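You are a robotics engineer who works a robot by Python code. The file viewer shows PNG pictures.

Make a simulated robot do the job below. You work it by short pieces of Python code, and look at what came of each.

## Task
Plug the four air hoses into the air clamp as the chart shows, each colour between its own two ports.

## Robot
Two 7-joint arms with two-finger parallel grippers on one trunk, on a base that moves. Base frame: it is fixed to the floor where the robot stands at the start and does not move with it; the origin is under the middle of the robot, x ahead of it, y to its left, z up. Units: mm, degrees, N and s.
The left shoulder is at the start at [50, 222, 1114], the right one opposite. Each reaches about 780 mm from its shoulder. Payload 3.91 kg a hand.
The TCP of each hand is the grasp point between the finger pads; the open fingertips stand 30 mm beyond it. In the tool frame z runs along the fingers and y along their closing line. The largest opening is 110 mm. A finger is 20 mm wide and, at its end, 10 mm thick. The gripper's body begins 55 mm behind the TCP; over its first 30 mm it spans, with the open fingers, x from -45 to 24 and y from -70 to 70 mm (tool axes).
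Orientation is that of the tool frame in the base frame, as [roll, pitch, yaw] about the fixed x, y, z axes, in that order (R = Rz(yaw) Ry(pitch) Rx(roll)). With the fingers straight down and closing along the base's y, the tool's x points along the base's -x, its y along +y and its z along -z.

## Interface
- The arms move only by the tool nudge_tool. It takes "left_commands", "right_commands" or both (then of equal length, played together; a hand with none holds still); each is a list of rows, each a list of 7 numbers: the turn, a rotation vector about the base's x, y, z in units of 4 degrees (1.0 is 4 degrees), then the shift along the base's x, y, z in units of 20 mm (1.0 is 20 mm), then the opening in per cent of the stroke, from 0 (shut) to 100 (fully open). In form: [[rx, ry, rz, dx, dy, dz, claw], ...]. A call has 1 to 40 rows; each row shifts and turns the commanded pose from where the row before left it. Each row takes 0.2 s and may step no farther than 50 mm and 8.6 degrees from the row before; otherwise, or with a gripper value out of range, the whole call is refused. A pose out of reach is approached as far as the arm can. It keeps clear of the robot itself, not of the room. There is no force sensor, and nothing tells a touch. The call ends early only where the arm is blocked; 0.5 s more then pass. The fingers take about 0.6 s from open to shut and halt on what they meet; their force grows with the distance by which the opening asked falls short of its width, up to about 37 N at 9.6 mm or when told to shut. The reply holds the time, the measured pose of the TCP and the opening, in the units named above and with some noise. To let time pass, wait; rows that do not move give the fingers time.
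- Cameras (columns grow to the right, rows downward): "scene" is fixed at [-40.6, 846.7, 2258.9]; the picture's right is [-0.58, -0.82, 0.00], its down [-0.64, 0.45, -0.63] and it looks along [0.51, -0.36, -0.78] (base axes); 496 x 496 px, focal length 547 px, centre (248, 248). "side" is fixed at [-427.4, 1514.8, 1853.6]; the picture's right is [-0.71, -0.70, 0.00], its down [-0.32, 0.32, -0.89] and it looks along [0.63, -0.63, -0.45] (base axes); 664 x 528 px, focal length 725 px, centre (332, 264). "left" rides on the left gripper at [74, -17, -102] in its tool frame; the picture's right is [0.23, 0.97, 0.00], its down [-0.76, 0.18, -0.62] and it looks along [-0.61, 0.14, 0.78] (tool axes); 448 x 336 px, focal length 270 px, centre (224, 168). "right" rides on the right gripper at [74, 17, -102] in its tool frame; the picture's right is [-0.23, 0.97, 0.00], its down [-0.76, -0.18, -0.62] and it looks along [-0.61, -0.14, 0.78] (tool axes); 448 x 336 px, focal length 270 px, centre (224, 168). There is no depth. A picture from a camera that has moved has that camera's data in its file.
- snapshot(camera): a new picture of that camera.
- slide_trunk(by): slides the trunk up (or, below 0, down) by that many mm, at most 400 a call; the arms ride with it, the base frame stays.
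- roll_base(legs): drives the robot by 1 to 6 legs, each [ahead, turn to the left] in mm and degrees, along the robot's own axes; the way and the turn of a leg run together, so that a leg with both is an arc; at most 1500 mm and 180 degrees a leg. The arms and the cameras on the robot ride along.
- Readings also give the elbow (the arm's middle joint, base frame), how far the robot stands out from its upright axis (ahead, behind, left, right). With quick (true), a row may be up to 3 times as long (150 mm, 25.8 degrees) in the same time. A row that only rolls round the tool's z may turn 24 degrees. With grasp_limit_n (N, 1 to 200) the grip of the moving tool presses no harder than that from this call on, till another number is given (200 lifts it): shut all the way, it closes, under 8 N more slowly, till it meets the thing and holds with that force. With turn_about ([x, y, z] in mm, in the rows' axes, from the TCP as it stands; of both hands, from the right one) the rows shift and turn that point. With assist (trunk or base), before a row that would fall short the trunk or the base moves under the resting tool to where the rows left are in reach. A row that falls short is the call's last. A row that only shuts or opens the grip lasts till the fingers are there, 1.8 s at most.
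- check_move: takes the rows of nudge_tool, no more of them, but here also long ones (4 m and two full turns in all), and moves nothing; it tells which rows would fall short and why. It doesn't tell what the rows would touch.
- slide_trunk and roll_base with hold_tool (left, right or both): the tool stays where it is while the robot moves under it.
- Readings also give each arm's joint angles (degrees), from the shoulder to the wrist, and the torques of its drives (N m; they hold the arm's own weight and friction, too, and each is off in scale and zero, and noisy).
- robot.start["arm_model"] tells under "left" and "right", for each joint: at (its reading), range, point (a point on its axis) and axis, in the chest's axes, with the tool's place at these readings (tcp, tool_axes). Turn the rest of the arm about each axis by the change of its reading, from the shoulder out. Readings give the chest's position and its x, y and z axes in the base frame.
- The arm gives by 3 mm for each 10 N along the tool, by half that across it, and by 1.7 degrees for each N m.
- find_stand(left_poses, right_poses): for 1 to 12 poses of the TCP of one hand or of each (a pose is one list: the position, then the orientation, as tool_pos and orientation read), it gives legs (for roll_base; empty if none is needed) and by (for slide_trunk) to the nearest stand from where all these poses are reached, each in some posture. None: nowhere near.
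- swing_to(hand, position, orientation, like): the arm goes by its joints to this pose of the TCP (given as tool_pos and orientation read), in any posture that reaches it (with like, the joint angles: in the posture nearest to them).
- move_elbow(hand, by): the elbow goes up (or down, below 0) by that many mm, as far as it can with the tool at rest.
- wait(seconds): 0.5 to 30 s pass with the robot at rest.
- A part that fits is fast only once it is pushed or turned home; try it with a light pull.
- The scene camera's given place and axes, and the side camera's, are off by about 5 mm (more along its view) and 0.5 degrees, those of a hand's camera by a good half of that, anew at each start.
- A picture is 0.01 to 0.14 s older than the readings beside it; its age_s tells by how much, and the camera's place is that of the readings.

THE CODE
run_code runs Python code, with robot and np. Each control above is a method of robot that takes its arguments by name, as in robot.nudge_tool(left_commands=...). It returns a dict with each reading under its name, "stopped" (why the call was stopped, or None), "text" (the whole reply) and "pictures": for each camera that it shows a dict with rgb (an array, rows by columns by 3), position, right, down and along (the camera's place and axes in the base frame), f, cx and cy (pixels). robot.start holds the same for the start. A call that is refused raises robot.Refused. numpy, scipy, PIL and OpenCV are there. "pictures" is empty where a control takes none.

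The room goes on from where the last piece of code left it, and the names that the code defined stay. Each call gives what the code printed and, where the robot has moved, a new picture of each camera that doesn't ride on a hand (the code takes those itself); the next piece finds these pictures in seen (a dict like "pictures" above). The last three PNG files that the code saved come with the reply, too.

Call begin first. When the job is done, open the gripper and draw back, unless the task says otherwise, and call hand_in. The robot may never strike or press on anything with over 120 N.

Request:
begin()

```text
The code runs in /workdir/runs/start0.
t: 0.0
left_tool_pos: [269.2, 301.3, 1287.5]
left_orientation: [180.0, -0.1, 180.0]
left_finger_gap: 110.1
left_joint angles: [6.0, 137.0, 34.2, 93.2, -33.7, 115.2, -150.3]
left_joint torques: [3.95, 5.71, 2.73, -3.44, 0.02, 0.0, -0.03]
left_elbow: [45.3, 417.1, 1342.0]
right_tool_pos: [279.2, 6.3, 1281.8]
right_orientation: [179.8, -0.1, 179.9]
right_finger_gap: 109.7
right_joint angles: [137.1, 8.4, -75.4, 77.5, -44.2, 115.2, -93.7]
right_joint torques: [7.89, 2.77, 3.43, -3.11, -0.06, 0.0, 0.06]
right_elbow: [249.3, -244.8, 1336.2]
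trunk travel left (down, up): [-356.0, 126.0]
robot x, y, heading: [-2.1, 0.3, 0.1]
stands out: [326.0, 293.0, 491.0, 312.0]
chest position: [0.3, 0.6, 1114.2]
chest axes: [[1.0, 0.0, 0.0], [0.0, 1.0, 0.0], [0.0, 0.0, 1.0]]
at 0 s; pictures: scene, side
```

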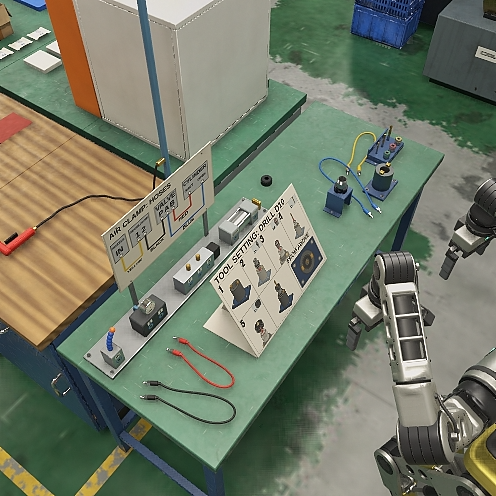

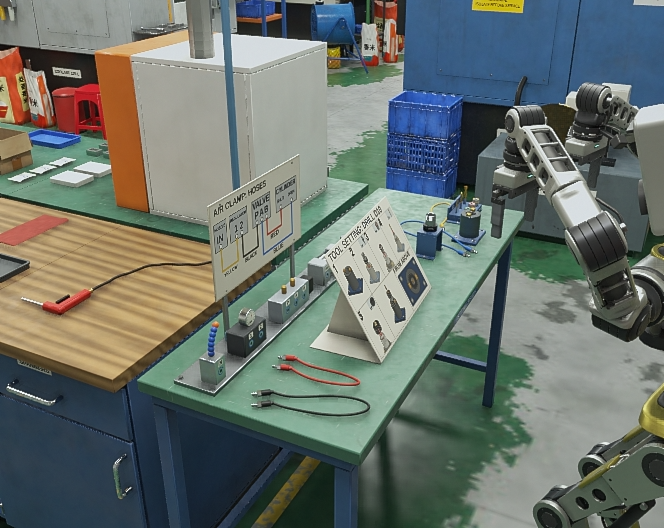

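```python
from PIL import Image
import json
s=robot.start
print(s.keys())
for k,v in s.items():
    if k!='pictures': print(k,v)
for c,p in s['pictures'].items():
    print(c,{k:(v if k!='rgb' else v.shape) for k,v in p.items()})
def save(p,name,sc=2,box=None):
    im=Image.fromarray(p['rgb'] if isinstance(p,dict) else p)
    if box: im=im.crop(box)
    im=im.resize((int(im.width*sc),int(im.height*sc)),Image.LANCZOS); im.save(name)
save(s['pictures']['scene'],'a.png',3,(40,90,460,480))
save(s['pictures']['side'],'b.png',3,(120,130,540,480))
```

```text
dict_keys(['stopped', 'text', 't', 'left_tool_pos', 'left_orientation', 'left_finger_gap', 'left_joint angles', 'left_joint torques', 'left_elbow', 'right_tool_pos', 'right_orientation', 'right_finger_gap', 'right_joint angles', 'right_joint torques', 'right_elbow', 'trunk travel left (down, up)', 'robot x, y, heading', 'stands out', 'chest position', 'chest axes', 'pictures', 'arm_model'])
stopped None
text t: 0.0
left_tool_pos: [269.2, 301.3, 1287.5]
left_orientation: [180.0, -0.1, 180.0]
left_finger_gap: 110.1
left_joint angles: [6.0, 137.0, 34.2, 93.2, -33.7, 115.2, -150.3]
left_joint torques: [3.95, 5.71, 2.73, -3.44, 0.02, 0.0, -0.03]
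left_elbow: [45.3, 417.1, 1342.0]
right_tool_pos: [279.2, 6.3, 1281.8]
right_orientation: [179.8, -0.1, 179.9]
right_finger_gap: 109.7
right_joint angles: [137.1, 8.4, -75.4, 77.5, -44.2, 115.2, -93.7]
right_joint torques: [7.89, 2.77, 3.43, -3.11, -0.06, 0.0, 0.06]
right_elbow: [249.3, -244.8, 1336.2]
trunk travel left (down, up): [-356.0, 126.0]
robot x, y, heading: [-2.1, 0.3, 0.1]
stands out: [326.0, 293.0, 491.0, 312.0]
chest position: [0.3, 0.6, 1114.2]
chest axes: [[1.0, 0.0, 0.0], [0.0, 1.0, 0.0], [0.0, 0.0, 1.0]]
t 0.0
left_tool_pos [269.2, 301.3, 1287.5]
left_orientation [180.0, -0.1, 180.0]
left_finger_gap 110.1
left_joint angles [6.0, 137.0, 34.2, 93.2, -33.7, 115.2, -150.3]
left_joint torques [3.95, 5.71, 2.73, -3.44, 0.02, 0.0, -0.03]
left_elbow [45.3, 417.1, 1342.0]
right_tool_pos [279.2, 6.3, 1281.8]
right_orientation [179.8, -0.1, 179.9]
right_finger_gap 109.7
right_joint angles [137.1, 8.4, -75.4, 77.5, -44.2, 115.2, -93.7]
right_joint torques [7.89, 2.77, 3.43, -3.11, -0.06, 0.0, 0.06]
right_elbow [249.3, -244.8, 1336.2]
trunk travel left (down, up) [-356.0, 126.0]
robot x, y, heading [-2.1, 0.3, 0.1]
stands out [326.0, 293.0, 491.0, 312.0]
chest position [0.3, 0.6, 1114.2]
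chest axes [[1.0, 0.0, 0.0], [0.0, 1.0, 0.0], [0.0, 0.0, 1.0]]
arm_model {'left': {'at': [5.98, 137.01, 34.16, 93.2, -33.75, 115.16, -150.28], 'range': [[-66.0, 170.0], [-23.0, 147.0], [-147.0, 147.0], [2.0, 144.0], [-164.0, 164.0], [-115.0, 115.0], [-172.0, 172.0]], 'point': [[50.0, 157.8, 0.0], [50.0, 222.2, 0.0], [43.2, 283.1, 65.0], [43.0, 416.9, 225.9], [114.8, 388.8, 280.1], [268.8, 301.0, 363.5], [268.8, 301.0, 308.5]], 'axis': [[0.0, -1.0, 0.0], [0.9946, 0.0, 0.1041], [0.0762, -0.6818, -0.7275], [0.6172, 0.6053, -0.5027], [-0.7861, 0.4482, -0.4256], [0.4953, 0.8687, 0.0001], [-0.0004, 0.0002, 1.0]], 'slides': [False, False, False, False, False, False, False], 'tcp': [268.8, 301.0, 173.5], 'tool_axes': [[-1.0, -0.0005, -0.0004], [-0.0005, 1.0, -0.0002], [0.0004, -0.0002, -1.0]]}, 'right': {'at': [137.14, 8.38, -75.36, 77.46, -44.22, 115.16, -93.66], 'range': [[-66.0, 170.0], [-23.0, 147.0], [-147.0, 147.0], [2.0, 144.0], [-164.0, 164.0], [-115.0, 115.0], [-172.0, 172.0]], 'point': [[50.0, -157.8, 0.0], [50.0, -222.2, 0.0], [110.1, -235.2, 64.7], [248.5, -246.4, 221.3], [267.4, -170.2, 273.5], [279.0, 6.5, 357.0], [279.0, 6.6, 302.0]], 'axis': [[0.0, -1.0, 0.0], [0.733, 0.0, -0.6803], [0.673, -0.1457, 0.7251], [-0.7342, -0.2501, 0.6312], [0.0588, 0.9027, 0.4262], [-0.9979, 0.0648, 0.0003], [-0.0003, 0.0011, -1.0]], 'slides': [False, False, False, False, False, False, False], 'tcp': [278.9, 6.8, 167.0], 'tool_axes': [[-1.0, 0.001, 0.0003], [0.001, 1.0, 0.0011], [-0.0003, 0.0011, -1.0]]}}
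scene {'position': array([ -40.6,  846.7, 2258.9]), 'right': array([-0.578, -0.816,  0.   ]), 'down': array([-0.6365,  0.4508, -0.6258]), 'along': array([ 0.5107, -0.3617, -0.78  ]), 'f': 546.7, 'cx': 248.0, 'cy': 248.0, 'age_s': 0.07, 'rgb': (496, 496, 3)}
right {'position': array([ 204.1,   23.1, 1382.5]), 'right': array([2.283e-01, 9.736e-01, 2.000e-04]), 'down': array([ 0.7615, -0.1787,  0.623 ]), 'along': array([ 0.6065, -0.1421, -0.7822]), 'f': 269.8, 'cx': 224.0, 'cy': 168.0, 'age_s': 0.081, 'rgb': (336, 448, 3)}
left {'position': array([ 194.6,  284. , 1390.5]), 'right': array([-2.266e-01,  9.740e-01, -7.000e-04]), 'down': array([0.7603, 0.1774, 0.6249]), 'along': array([ 0.6089,  0.141 , -0.7807]), 'f': 269.8, 'cx': 224.0, 'cy': 168.0, 'age_s': 0.076, 'rgb': (336, 448, 3)}
side {'position': array([-427.4, 1514.8, 1853.6]), 'right': array([-0.7092, -0.705 ,  0.    ]), 'down': array([-0.3157,  0.3176, -0.8941]), 'along': array([ 0.6303, -0.6341, -0.4479]), 'f': 725.3, 'cx': 332.0, 'cy': 264.0, 'age_s': 0.073, 'rgb': (528, 664, 3)}
at 0 s; pictures: a.png, b.png
```

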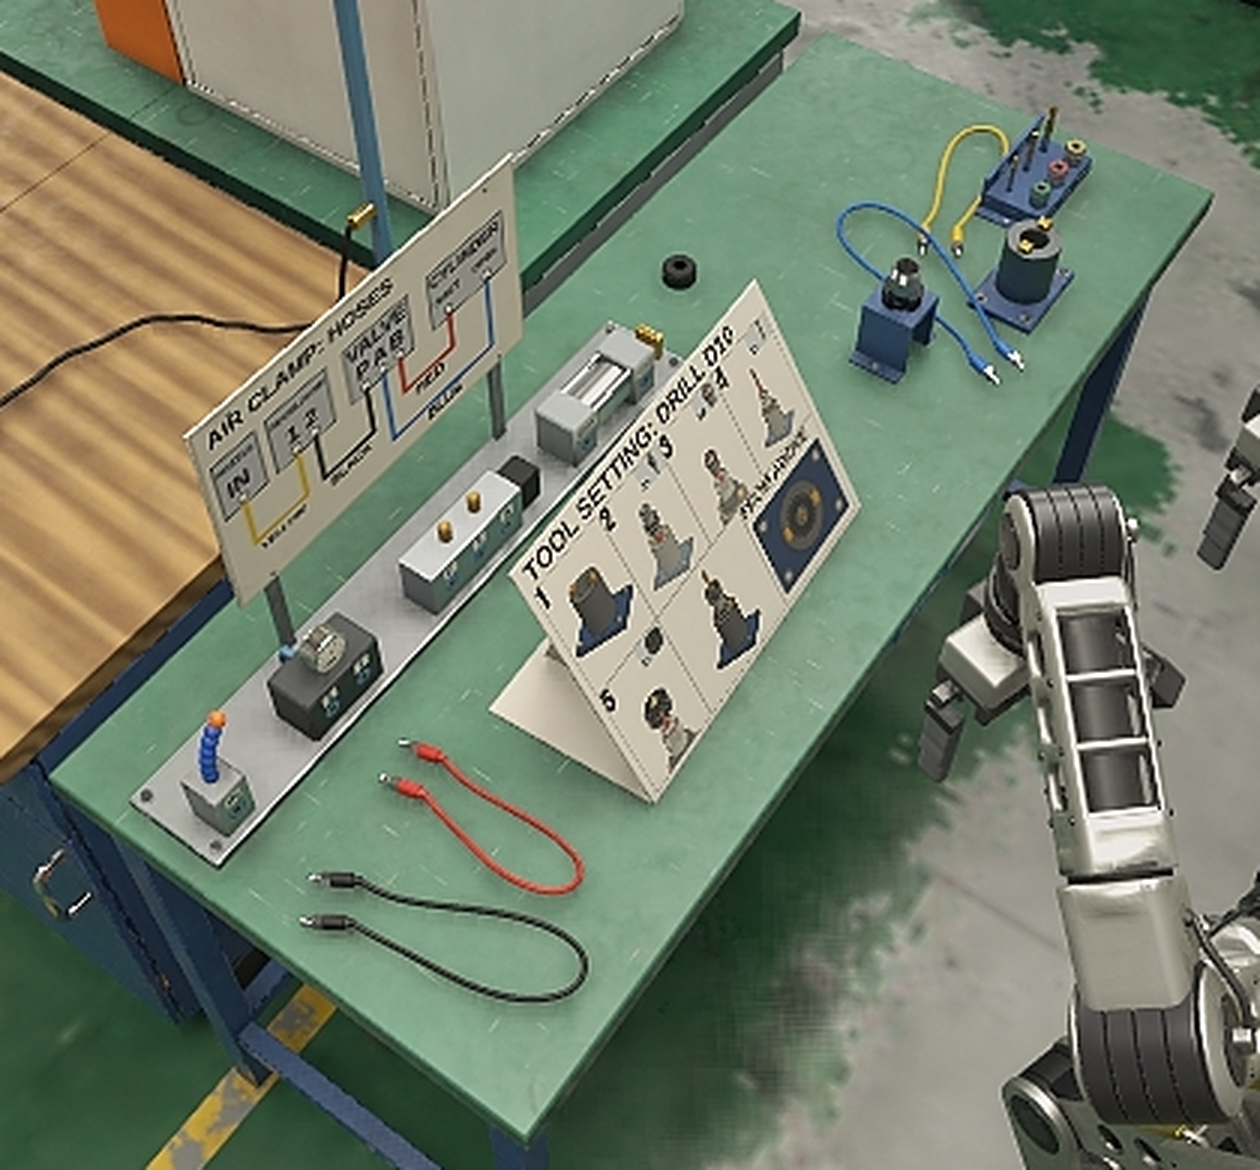

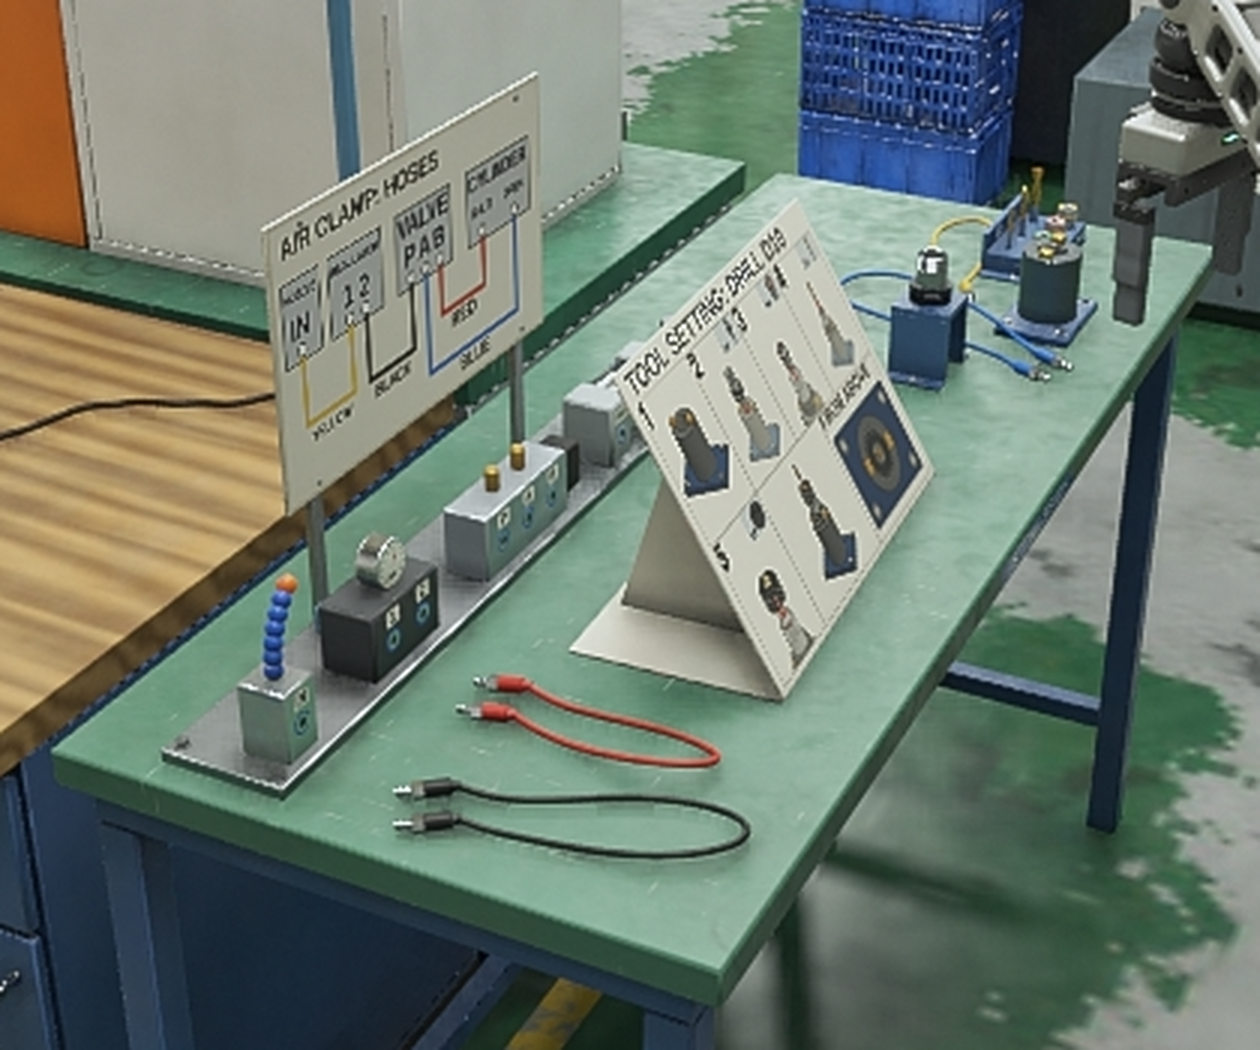

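```python
np.set_printoptions(precision=1,suppress=True,linewidth=160)
def ray(p,u,v):
    d=np.array(p['along'])+np.array(p['right'])*(u-p['cx'])/p['f']+np.array(p['down'])*(v-p['cy'])/p['f']
    return np.array(p['position'],float),d/np.linalg.norm(d)
def tri(*obs):
    A=np.zeros((3,3));b=np.zeros(3);rs=[]
    for p,u,v in obs:
        o,d=ray(p,u,v);M=np.eye(3)-np.outer(d,d);A+=M;b+=M@o;rs.append((o,M))
    x=np.linalg.solve(A,b)
    return x,[round(float(np.linalg.norm(M@(x-o))),1) for o,M in rs]
def onz(p,u,v,z):
    o,d=ray(p,u,v);return o+d*(z-o[2])/d[2]
def proj(p,X):
    d=np.array(X,float)-p['position'];z=d@p['along']
    return np.array([p['cx']+p['f']*(d@p['right'])/z,p['cy']+p['f']*(d@p['down'])/z])
S=s['pictures']['scene'];D=s['pictures']['side']
def A(u,v):return (S,40+u/3,90+v/3)
def B(u,v):return (D,120+u/3,130+v/3)
pts={'tab_nl':((527,1140),(720,975)),'tab_fl':((52,775),(53,753)),'tab_nr':((1214,195),(1216,247)),'tab_fr':((820,33),(778,175)),
'plate_nl':((218,862),(283,790)),'plate_fl':((131,800),(163,752)),'card_topL':((509,571),(616,376)),'card_topR':((755,280),(795,199)),'card_botL':((654,803),(784,698)),'card_botR':((860,505),(936,472)),'card_backL':((489,711),(570,649)),
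'chartTL':((187,433),(265,227)),'chartTR':((512,155),(537,72)),'chartBL':((243,606),(288,515)),
'red1':((402,742),(476,682)),'red2':((382,778),(458,709)),'blk1':((310,879),(394,792)),'blk2':((302,921),(394,825)),'IN':((238,809),(303,721)),'r1':((333,706),(393,637)),'r2':((364,672),(423,610)),'P':((451,574),(505,539)),'blue1':((996,381),(1045,375)),'blue2':((1021,366),(1070,365)),'nozz':((217,719),(287,583))}
for k,(a,b) in pts.items(): print(k,*tri(A(*a),B(*b)))
save(s['pictures']['left'],'a.png',2);save(s['pictures']['right'],'b.png',2)
```

```text
tab_nl [345.4 665.1 845.4] [6.3, 6.3]
tab_fl [888.4 849.8 849.6] [9.3, 9.3]
tab_nr [ 808.1 -699.6  843. ] [17.2, 17.2]
tab_fr [1338.8 -491.5  856. ] [24.3, 24.3]
plate_nl [708.6 761.4 861.5] [9.3, 9.3]
plate_fl [810.5 799.5 864.5] [9.8, 9.8]
card_topL [ 666.3  452.6 1116.7] [11.8, 11.8]
card_topR [ 823.8   61.7 1112.4] [12.7, 12.7]
card_botL [528.  397.9 854.7] [10.1, 10.1]
card_botR [684.6   4.  851.8] [14.4, 14.4]
card_backL [700.8 472.  857.2] [10.4, 10.4]
chartTL [ 856.2  634.  1239.9] [10.1, 10.1]
chartTR [ 991.1  231.8 1238.3] [12.1, 12.1]
chartBL [858.  633.4 988.6] [10.0, 10.0]
red1 [720.7 559.  856.5] [10.4, 10.4]
red2 [698.9 595.3 857.8] [8.8, 8.8]
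blk1 [648.2 701.4 858.7] [7.5, 7.5]
blk2 [617.  726.8 858.6] [7.2, 7.2]
IN [726.3 725.3 897.4] [8.7, 8.7]
r1 [771.3 601.2 896.2] [9.7, 9.7]
r2 [786.5 557.8 896.2] [10.5, 10.5]
P [838.2 424.4 889.1] [14.0, 14.0]
blue1 [ 728.5 -236.8  857.8] [14.5, 14.5]
blue2 [ 728.5 -279.3  855.3] [16.4, 16.4]
nozz [ 756.2  709.2 1000.5] [9.1, 9.1]
at 0 s; pictures: a.png, b.png
```

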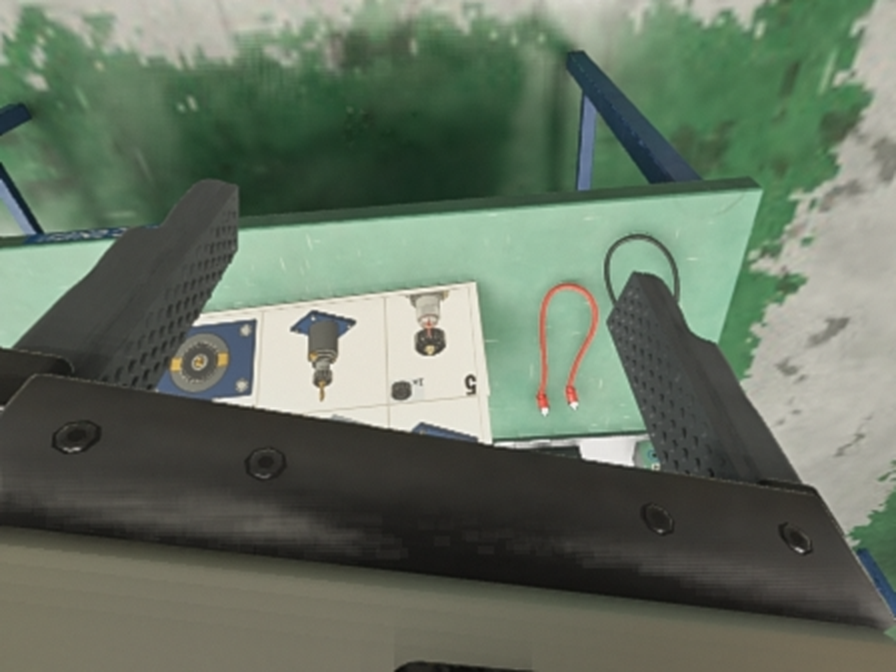

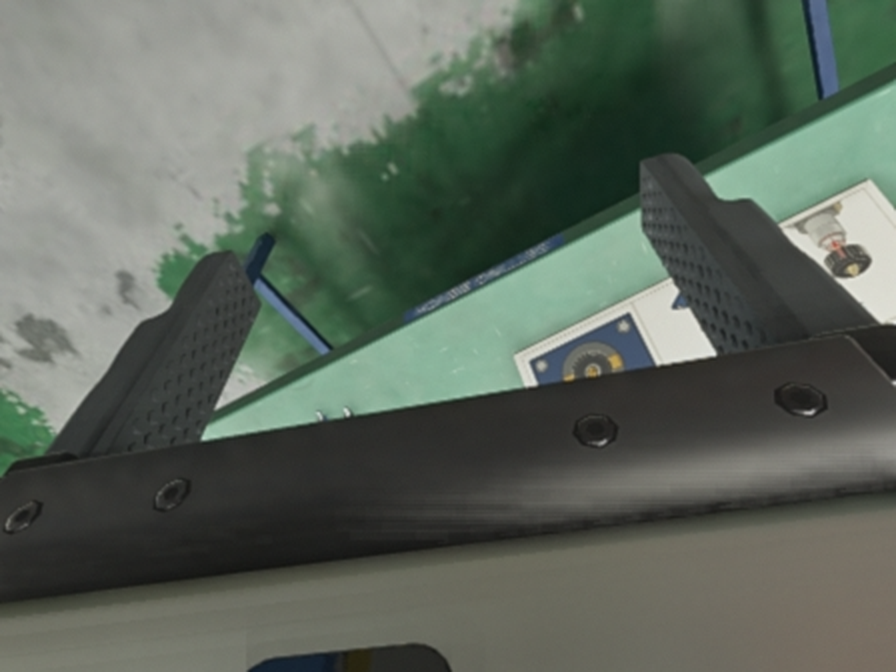

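```python
from scipy.spatial.transform import Rotation as Rot
TH=np.radians(18.7)
RT=np.array([[np.cos(TH),-np.sin(TH),0],[np.sin(TH),np.cos(TH),0],[0,0,1]])  # table->base
def T(x): return RT.T@np.array(x,float)
def Bf(x): return RT@np.array(x,float)
for k,(a,b) in pts.items(): print(k,T(tri(A(*a),B(*b))[0]))
r=robot.roll_base(legs=[[0,18.7],[150,0]])
print(r['text'])
last=r
```

```text
tab_nl [540.5 519.3 845.4]
tab_fl [1114.   520.1  849.6]
tab_nr [ 541.1 -921.8  843. ]
tab_fr [1110.6 -894.8  856. ]
plate_nl [915.4 494.  861.5]
plate_fl [1024.1  497.4  864.5]
card_topL [ 776.2  215.1 1116.7]
card_topR [ 800.1 -205.7 1112.4]
card_botL [627.7 207.6 854.7]
card_botR [ 649.8 -215.7  851.8]
card_backL [815.2 222.4 857.2]
chartTL [1014.3  326.  1239.9]
chartTR [1013.1  -98.2 1238.3]
chartBL [1015.8  324.9  988.6]
red1 [861.9 298.4 856.5]
red2 [852.9 339.8 857.8]
blk1 [838.9 456.6 858.7]
blk2 [817.4 490.6 858.6]
IN [920.6 454.2 897.4]
r1 [923.4 322.2 896.2]
r2 [923.8 276.2 896.2]
P [930.  133.3 889.1]
blue1 [ 614.1 -457.8  857.8]
blue2 [ 600.5 -498.1  855.3]
nozz [ 943.6  429.3 1000.5]
t: 2.7
left_tool_pos: [299.0, 417.6, 1286.5]
left_orientation: [-180.0, 0.0, -161.5]
left_finger_gap: 110.1
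left_joint angles: [6.0, 137.0, 34.2, 93.2, -33.8, 115.2, -150.3]
left_joint torques: [4.0, 5.69, 2.71, -3.4, 0.05, 0.03, -0.04]
left_elbow: [47.6, 454.5, 1342.3]
right_tool_pos: [401.4, 140.6, 1280.3]
right_orientation: [179.9, -0.1, -161.6]
right_finger_gap: 109.7
right_joint angles: [137.1, 8.4, -75.3, 77.5, -44.3, 115.2, -93.7]
right_joint torques: [7.94, 2.88, 3.41, -3.13, -0.07, 0.01, 0.05]
right_elbow: [452.7, -111.6, 1335.3]
trunk travel left (down, up): [-356.0, 126.0]
robot x, y, heading: [136.1, 47.4, 18.3]
stands out: [326.0, 293.0, 491.0, 312.0]
chest position: [138.0, 46.6, 1114.1]
chest axes: [[0.9486, 0.3164, -0.0003], [-0.3164, 0.9486, 0.0], [0.0003, 0.0001, 1.0]]
at 3 s; pictures: scene, side
```

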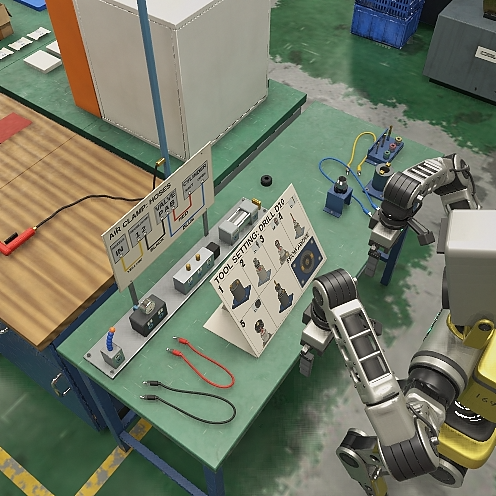

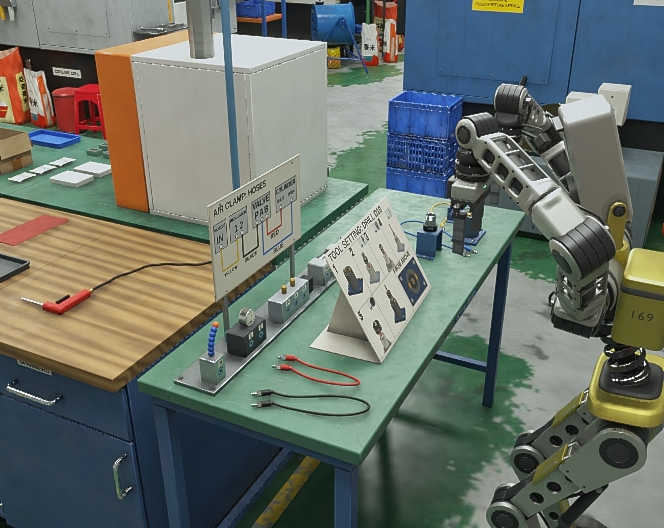

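```python
import time, cv2
from PIL import ImageDraw
ST={'r':last}
GR={'left':100,'right':100}
def upd(r):
    ST['r']=r
    if r.get('stopped'): print('STOPPED:',r['stopped'])
    return r
def pose(h,r=None):
    r=r or ST['r']
    return T(r[h+'_tool_pos']), RT.T@Rot.from_euler('xyz',r[h+'_orientation'],degrees=True).as_matrix()
R0=np.array([[-1,0,0],[0,1,0],[0,0,-1.]])
def ori(yaw=0,tilt=0,roll=0):
    # yaw about z; tilt: fingers point forward; roll about the forward axis
    return Rot.from_euler('z',yaw,degrees=True).as_matrix()@Rot.from_euler('x',roll,degrees=True).as_matrix()@Rot.from_euler('y',-tilt,degrees=True).as_matrix()@R0
def angs(R):
    a=Rot.from_matrix(R@R0.T).as_euler('yxz',degrees=True); return np.array([a[2],-a[0],a[1]])
CMD={}
def sync(h=None):
    for k in ([h] if h else ['left','right']): CMD[k]=pose(k)
def rows_for(h,wps,step,astep,g):
    p0,Ra=CMD[h]; rows=[]
    for p,R in wps:
        p=p0 if p is None else np.array(p,float); R=Ra if R is None else R
        d=p-p0; rv=Rot.from_matrix(R@Ra.T).as_rotvec(degrees=True)
        n=max(1,int(np.ceil(max(np.linalg.norm(d)/step,np.linalg.norm(rv)/astep))))
        rows+=[list(map(float,list(RT@rv/n/4)+list(RT@d/n/20)+[g]))]*n
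        p0,Ra=p,R
    return rows,(p0,Ra)
def stat(h=None):
    r=ST['r']
    for k in ([h] if h else ['left','right']):
        p,R=pose(k);print(k,'p',p,'ytr',angs(R),'gap',r[k+'_finger_gap'],'elb',T(r[k+'_elbow']),'q',r[k+'_joint angles'])
def base():
    r=ST['r'];b=r['robot x, y, heading'];print('base',T([b[0],b[1],0])[:2],round(b[2]-18.7,1),'chest',T(r['chest position']),r['trunk travel left (down, up)'],r['stands out'],'t',r['t'])
def path(h,wps,step=30,astep=6,g=None,quiet=False,**kw):
    if g is not None: GR[h]=g
    rows,end=rows_for(h,wps,step,astep,GR[h])
    for i in range(0,len(rows),40):
        r=upd(robot.nudge_tool(**{h+'_commands':rows[i:i+40]},**kw))
        if r.get('stopped'):
            sync(h); stat(h); return False
    CMD[h]=end
    if not quiet: stat(h)
    return True
def go(h,p=None,R=None,**kw): return path(h,[(p,R)],**kw)
def rel(h,d,**kw): return go(h,CMD[h][0]+np.array(d,float),None,**kw)
def chk(h,wps):
    rows,end=rows_for(h,wps,45,8,GR[h])
    r=robot.check_move(**{h+'_commands':rows[:40]}); print(r['text']); return r
def grip(h,g,n=1,**kw):
    GR[h]=g; r=upd(robot.nudge_tool(**{h+'_commands':[[0,0,0,0,0,0,g]]*n},**kw)); print('gap',r[h+'_finger_gap'])
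def toT(p):
    q=dict(p)
    for k in ['position','right','down','along']: q[k]=T(p[k])
    return q
PICS={}
def snap(c,name=None):
    r=robot.snapshot(camera=c); p=toT(r['pictures'][c]); p['cam']=c
    if c in('left','right'):
        p['tool']=pose(c,r) if c+'_tool_pos' in r else pose(c)
    if name: PICS[name]=p
    return p
r=upd(robot.slide_trunk(by=120));base()
r=upd(robot.roll_base(legs=[[120,0]]));base();sync();stat()
r=robot.snapshot(camera='left');print(r.keys());print(r['text'])
```

```text
base [144.7   1.3] -0.4 chest [ 146.4   -0.8 1231.6] [-476.0, 6.0] [326.0, 293.0, 490.0, 311.0] t 4.7
base [266.5  -2. ] -0.4 chest [ 267.1   -1.5 1231.2] [-474.0, 9.0] [325.0, 293.0, 490.0, 311.0] t 6.4
left p [ 536.2  299.  1407.5] ytr [-0.2  0.1  0. ] gap 110.1 elb [ 312.7  415.1 1459.4] q [5.8, 137.2, 34.4, 92.6, -33.7, 115.6, -150.4]
right p [ 545.6    4.4 1401. ] ytr [-0.3 -0.1  0.1] gap 109.7 elb [ 512.8 -245.7 1452.5] q [137.4, 8.2, -75.3, 76.8, -44.2, 115.5, -93.9]
dict_keys(['stopped', 'text', 'taken', 'pictures'])
taken
at 6 s; pictures: scene, side
```

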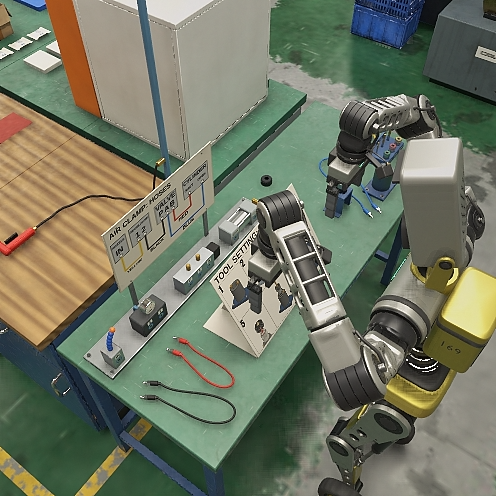

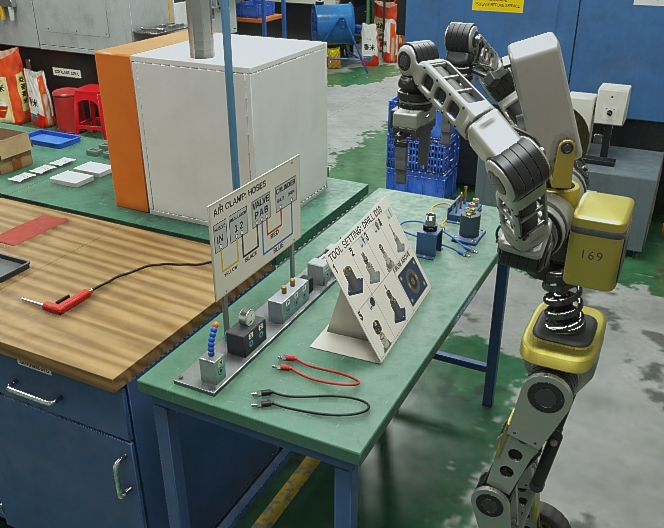

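```python
chk('left',[((760,200,1300),ori(0,25))])
go('left',(760,200,1300),ori(0,25))
def show(p,name,sc=2.5,box=None,flip=True):
    im=Image.fromarray(p['rgb'])
    if box: im=im.crop(box)
    im=im.resize((int(im.width*sc),int(im.height*sc)),Image.BICUBIC)
    if flip: im=im.rotate(180)
    im.save(name)
p=snap('left','L1');show(p,'a.png')
```

```text
every row is in reach
left p [ 762.2  200.8 1300.9] ytr [-0.2 25.1 -0.1] gap 110.1 elb [ 465.6  387.1 1429.3] q [-34.0, 142.8, 57.2, 91.5, -65.6, 77.6, -135.4]
at 9 s; pictures: scene, side, a.png
```

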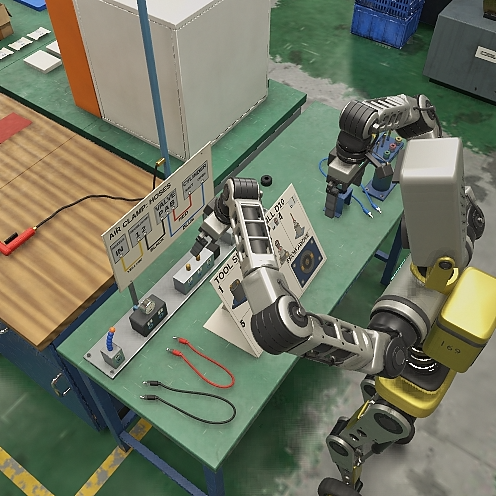

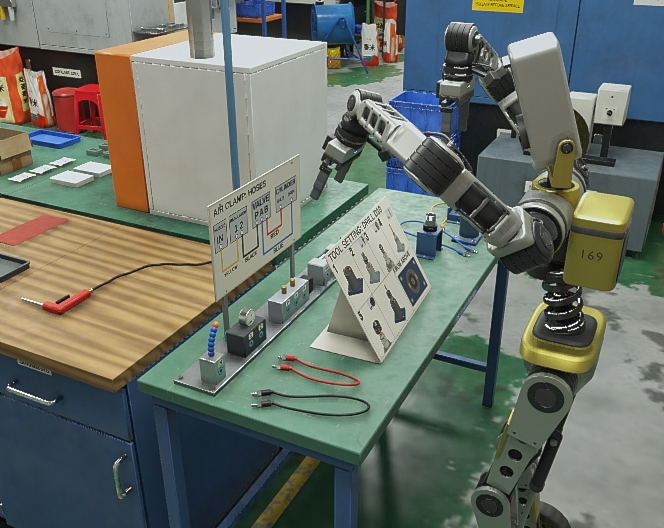

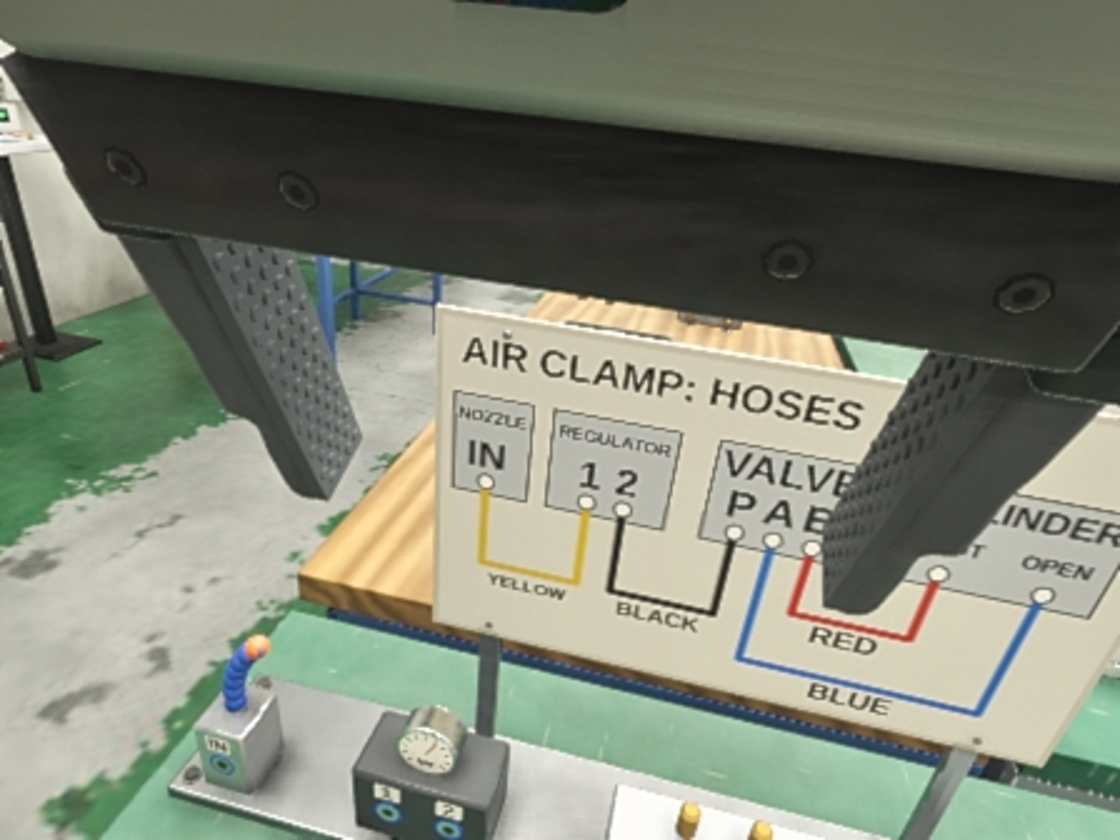

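```python
r=upd(robot.roll_base(legs=[[60,0]]));base();sync()
chk('left',[((870,130,1130),ori(0,0))])
go('left',(870,130,1130),ori(0,0))
p=snap('left','L2');show(p,'a.png')
```

```text
base [329.1   0.7] -0.3 chest [ 324.8   -1.6 1232.6] [-474.0, 9.0] [516.0, 293.0, 463.0, 311.0] t 10.3
left hand would fall short: row 3, 4, 5 (row 3: joint 1, 2 at its end (1 is at the shoulder); short by 5.0 mm and 1.0 degrees; another posture of the arm reaches the last pose; with assist the robot looks for a place from which the rows are in reach)
left p [ 849.3  161.3 1204.4] ytr [-0.1 11.  -0.1] gap 110.1 elb [ 617.6  363.3 1331.6] q [-66.1, 146.8, 84.3, 82.2, -79.4, 92.8, -131.0]
at 12 s; pictures: scene, side, a.png
```

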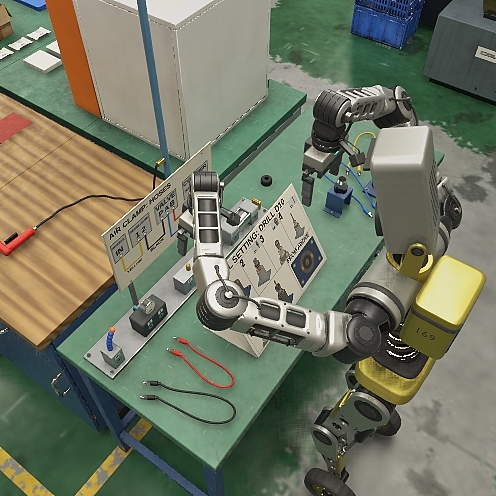

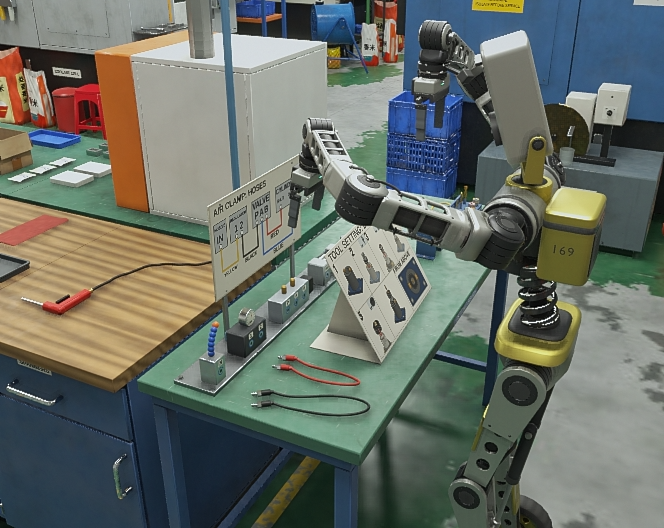

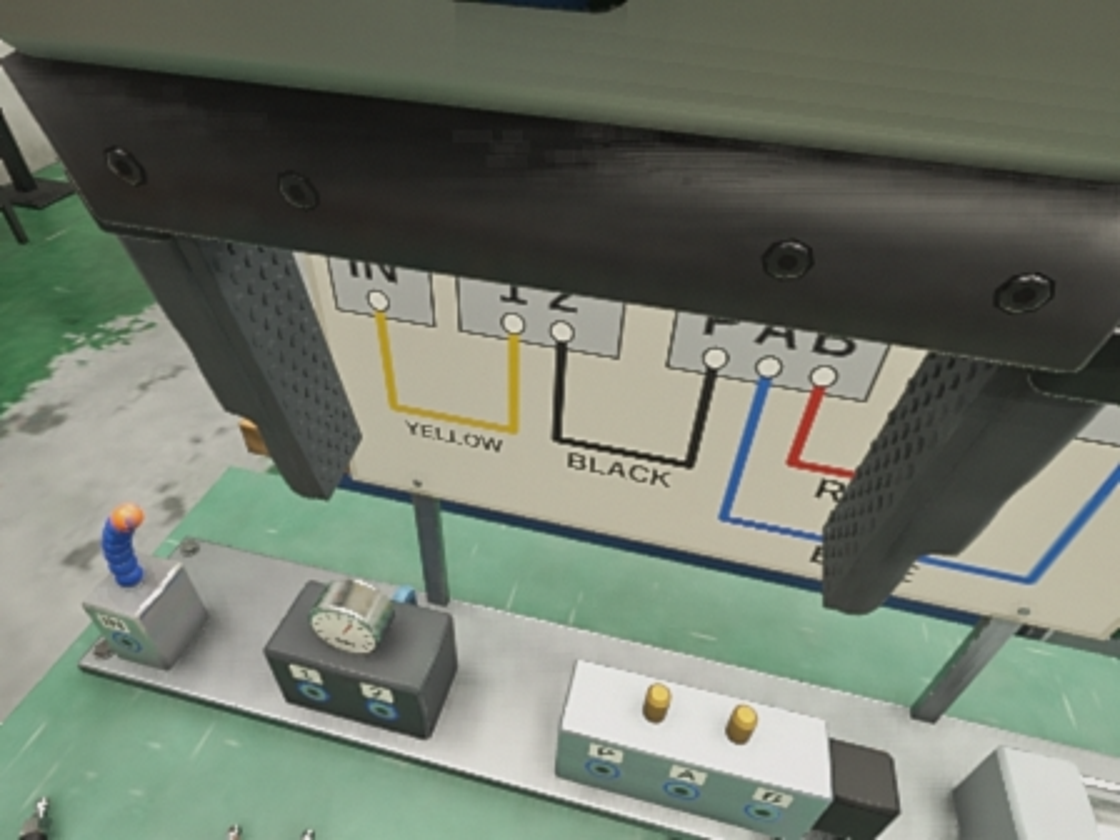

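```python
sync()
AM=s['arm_model']
def chest(r=None):
    r=r or ST['r']; return T(r['chest position']), RT.T@np.array(r['chest axes']).T
def fk(h,q,ch=None):
    m=AM[h]; c,Rc=ch or chest()
    R=np.eye(3);t=np.zeros(3);P=[]
    for i in range(7):
        pt=np.array(m['point'][i]);ax=np.array(m['axis'][i]);ax=ax/np.linalg.norm(ax)
        P.append(R@pt+t)
        Ri=Rot.from_rotvec(ax*np.radians(q[i]-m['at'][i])).as_matrix()
        t=R@(pt-Ri@pt)+t;R=R@Ri
    tcp=R@np.array(m['tcp'])+t;Rt=R@np.array(m['tool_axes']).T
    return c+Rc@tcp,Rc@Rt,np.array([c+Rc@x for x in P])
for h in ['left','right']:
    p,R,P=fk(h,ST['r'][h+'_joint angles']);print(p,pose(h)[0],angs(R));print(P)
from scipy.optimize import least_squares
def ik(h,p,R,q0,ch=None,elbz=None,w=0.02):
    rg=np.array(AM[h]['range'],float)
    def f(q):
        a,b,P=fk(h,q,ch)
        e=list(a-p)+list(Rot.from_matrix(b@R.T).as_rotvec(degrees=True)*5)+list((q-q0)*w*0.1)
        if elbz is not None:e.append((P[3,2]-elbz)*0.05)
        return e
    q0=np.clip(np.array(q0,float),rg[:,0]+3.1,rg[:,1]-3.1)
    o=least_squares(f,q0,bounds=(rg[:,0]+3,rg[:,1]-3))
    a,b,P=fk(h,o.x,ch)
    return o.x,np.linalg.norm(a-p),P
for ub in [330,370,400]:
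  ch=(np.array([ub,0,1235.]),np.eye(3))
  for ez in [1250,1320,1400]:
    q,e,P=ik('left',np.array([900,130,915.]),ori(),[100,30,-60,70,0,60,0],ch,ez);print(ub,ez,q,round(e,1),P[3],P[5])
```

```text
[ 849.2  161.6 1204.8] [ 849.3  161.3 1204.4] [-0.1 10.9 -0.2]
[[ 377.5  157.  1231.2]
 [ 377.9  221.4 1231.2]
 [ 446.5  269.9 1261.5]
 [ 617.1  366.4 1334.7]
 [ 689.2  309.9 1357.1]
 [ 813.2  162.2 1391.3]
 [ 823.7  162.  1337.3]]
[ 605.9    4.7 1401.3] [ 604.7    2.8 1401. ] [-0.4 -0.  -0. ]
[[ 375.8 -158.6 1231.2]
 [ 375.5 -223.  1231.2]
 [ 435.2 -235.9 1296.2]
 [ 572.9 -246.8 1453.5]
 [ 592.6 -171.2 1506.3]
 [ 606.     4.6 1591.3]
 [ 606.     4.7 1536.3]]
330 1250 [  95.9    6.4 -141.    52.   -49.    57.2 -149.7] 0.0 [ 677.2  242.7 1249.9] [ 900.1  130.  1105. ]
330 1320 [  96.8    5.3 -144.    52.1  -45.5   56.1 -150.8] 0.2 [ 677.3  238.  1253.9] [ 899.9  130.  1105.1]
330 1400 [  96.8    5.3 -144.    52.3  -45.6   56.1 -150.7] 0.4 [ 677.3  238.2 1254.3] [ 899.6  130.  1105.3]
370 1250 [  95.4   16.5 -128.4   68.8  -69.4   58.4 -135.4] 0.0 [ 709.7  291.5 1250. ] [ 900.1  130.  1105. ]
370 1320 [ 102.1    9.7 -144.    68.8  -52.1   49.9 -141.2] 0.1 [ 712.2  260.7 1281.1] [ 900.   130.  1105.1]
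370 1400 [ 102.1    9.7 -144.    68.9  -52.1   49.9 -141.1] 0.3 [ 712.1  260.8 1281.3] [ 899.8  130.  1105.2]
400 1250 [  95.4   21.4 -125.    79.   -77.3   58.9 -127.5] 0.0 [ 733.   315.4 1250. ] [ 900.1  130.  1105. ]
400 1320 [ 105.    12.3 -144.    79.   -57.5   46.6 -133.9] 0.1 [ 737.5  274.2 1295.2] [ 900.  130. 1105.]
400 1400 [ 105.    12.3 -144.    79.   -57.5   46.6 -133.9] 0.2 [ 737.5  274.2 1295.3] [ 899.9  130.  1105.2]
at 12 s; pictures: none, as the robot has not moved
```

```python
go('left',(720,330,1330),ori(0,10))
def swing(h,p,R,like=None):
    e=Rot.from_matrix(RT@R).as_euler('xyz',degrees=True)
    kw={} if like is None else {'like':[float(x) for x in like]}
    r=upd(robot.swing_to(hand=h,position=[float(x) for x in Bf(p)],orientation=[float(x) for x in e],**kw)); sync(h); CMD[h]=(np.array(p,float),R); stat(h)
q,e,P=ik('left',np.array([720,400,1250.]),ori(0,10),[110,30,-100,80,-60,90,-100],None,1380);print(q,e,P[3])
qa=np.array(ST['r']['left_joint angles'])
for t in np.linspace(0,1,9):
    a,b,P=fk('left',qa+(q-qa)*t);print(a,P[3],P[5])
```

```text
left p [ 718.4  328.3 1328.2] ytr [-0.1  9.9 -0.2] gap 110.1 elb [ 468.9  461.8 1377.7] q [-29.1, 121.7, 64.8, 93.1, -63.3, 107.8, -146.6]
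[ 165.9   66.8 -144.    98.6  -67.6   96.2 -158.1] 0.07408800469812062 [ 426.2  489.2 1352. ]
[ 718.7  328.3 1327. ] [ 470.2  463.7 1377.8] [ 686.1  329.  1514.2]
[ 685.   408.2 1326. ] [ 406.1  485.2 1366.5] [ 643.8  409.  1511.5]
[ 657.5  460.8 1296. ] [ 365.5  502.3 1328.9] [ 610.8  479.2 1479.2]
[ 654.   475.5 1251.6] [ 356.7  513.6 1283.4] [ 605.3  519.4 1430. ]
[ 673.9  455.8 1215.7] [ 376.4  518.3 1249.6] [ 629.5  521.2 1388.5]
[ 702.   417.6 1201. ] [ 410.7  516.8 1241.6] [ 666.5  490.7 1372.8]
[ 723.1  383.4 1205.6] [ 440.8  510.5 1262.6] [ 695.   445.7 1382.9]
[ 730.6  373.9 1223.1] [ 449.3  500.8 1304.8] [ 702.8  408.9 1407.8]
[ 720.1  400.  1250. ] [ 426.2  489.2 1352. ] [ 687.2  399.9 1437.2]
at 14 s; pictures: scene, side
```

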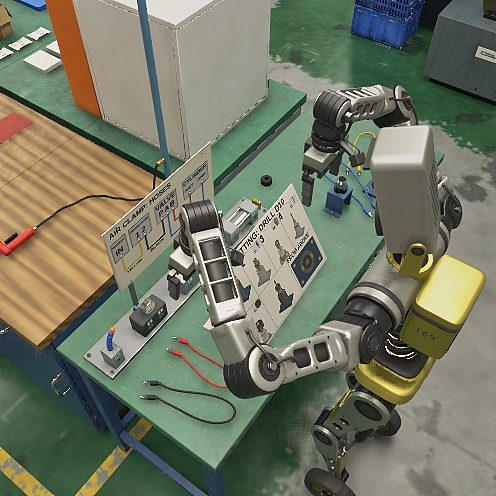

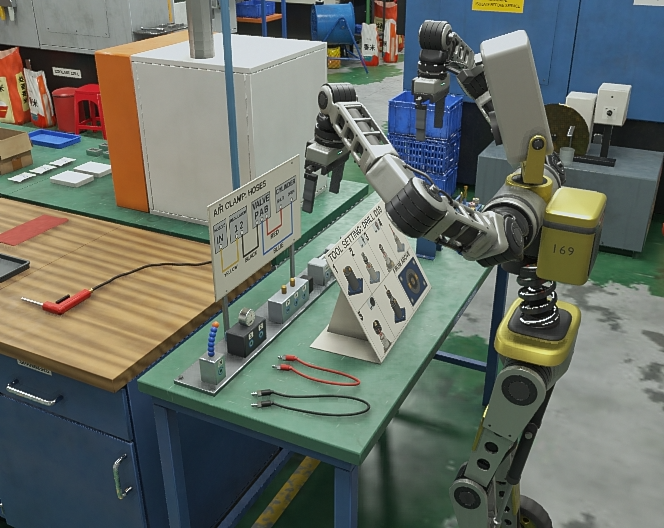

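```python
q,e,P=ik('left',np.array([740,400,1230.]),ori(0,5),[110,50,-100,80,-60,90,-100],None,1280);print(q,e,P[3])
swing('left',(740,400,1230),ori(0,5),q)
p=snap('left','L3');show(p,'a.png')
```

```text
[ 117.5   70.4  -88.7   93.   -80.8  112.  -155.2] 0.016845961417299795 [ 484.5  493.6 1287.1]
left p [ 739.3  399.9 1230.4] ytr [0.1 5.1 0. ] gap 110.1 elb [ 482.4  493.5 1286.3] q [118.4, 70.3, -89.9, 92.9, -80.6, 111.6, -155.3]
at 19 s; pictures: scene, side, a.png
```

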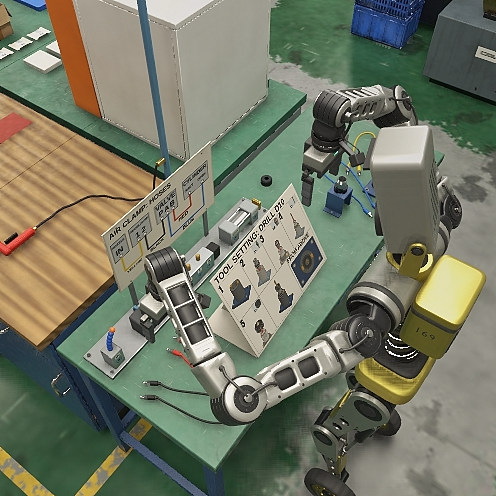

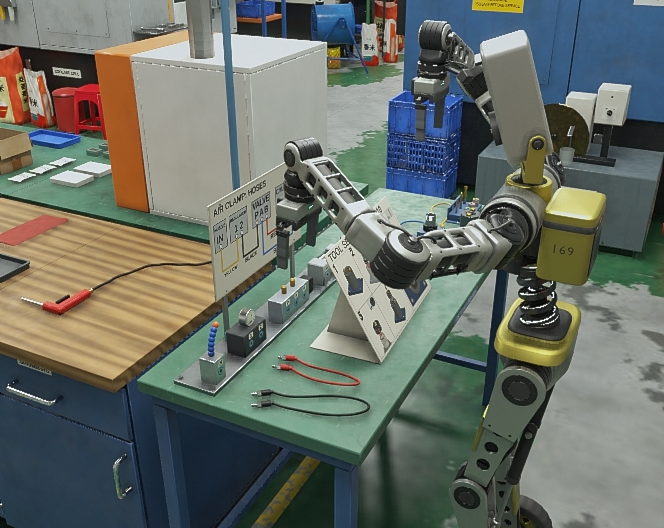

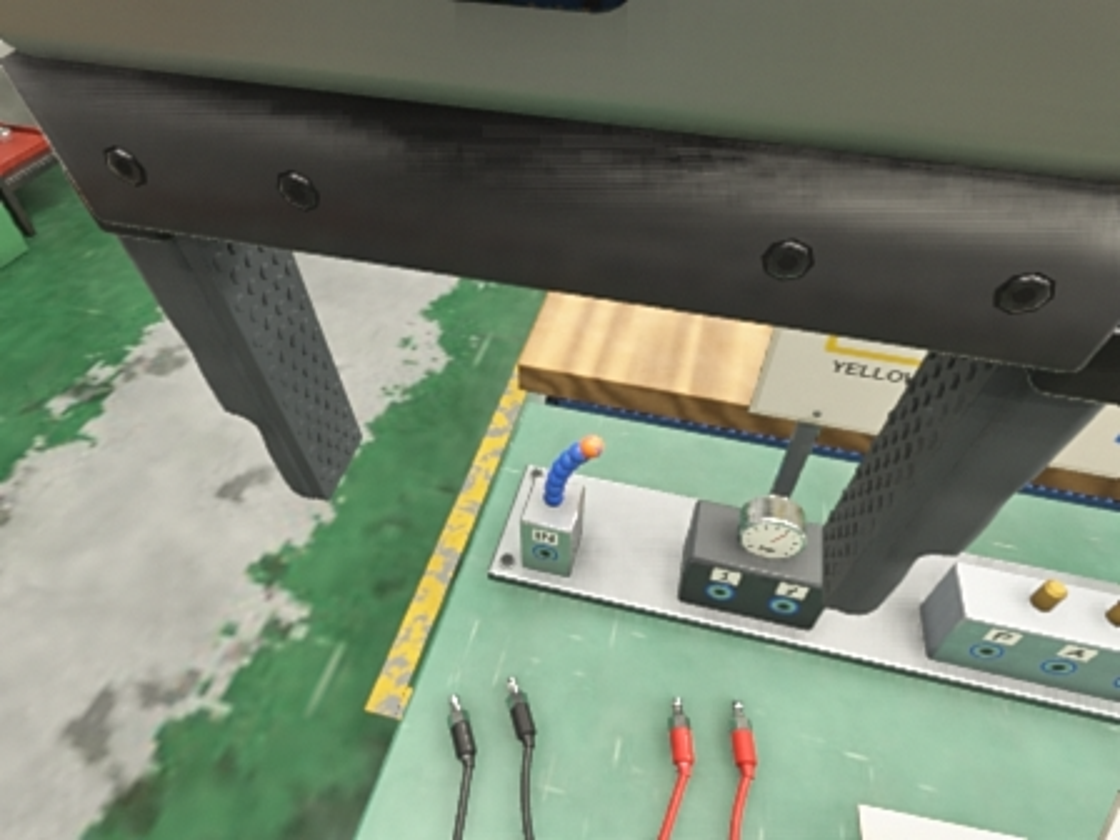

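```python
go('left',(820,400,1010),ori(0,0))
p=snap('left','L4');show(p,'a.png')
go('left',(850,450,950),ori(0,10))
p=snap('left','L5');show(p,'b.png')
go('left',(850,340,950),ori(0,15))
p=snap('left','L6');show(p,'c.png')
```

```text
left p [ 826.4  397.5 1011.3] ytr [-0.  -0.3  0. ] gap 110.1 elb [ 549.5  465.5 1235.7] q [92.4, 59.2, -99.8, 76.6, -86.9, 83.0, -162.6]
left p [854.3 447.  949.2] ytr [ 0.1 10.3 -0.1] gap 110.1 elb [ 541.6  469.8 1211.2] q [83.3, 60.4, -99.1, 68.7, -89.3, 64.8, -170.8]
left p [849.7 340.1 949.8] ytr [ 0.1 15.  -0.1] gap 110.1 elb [ 551.8  462.2 1209.7] q [86.2, 58.0, -102.8, 87.5, -99.9, 61.0, -146.4]
at 24 s; pictures: scene, side, a.png, b.png, c.png
```

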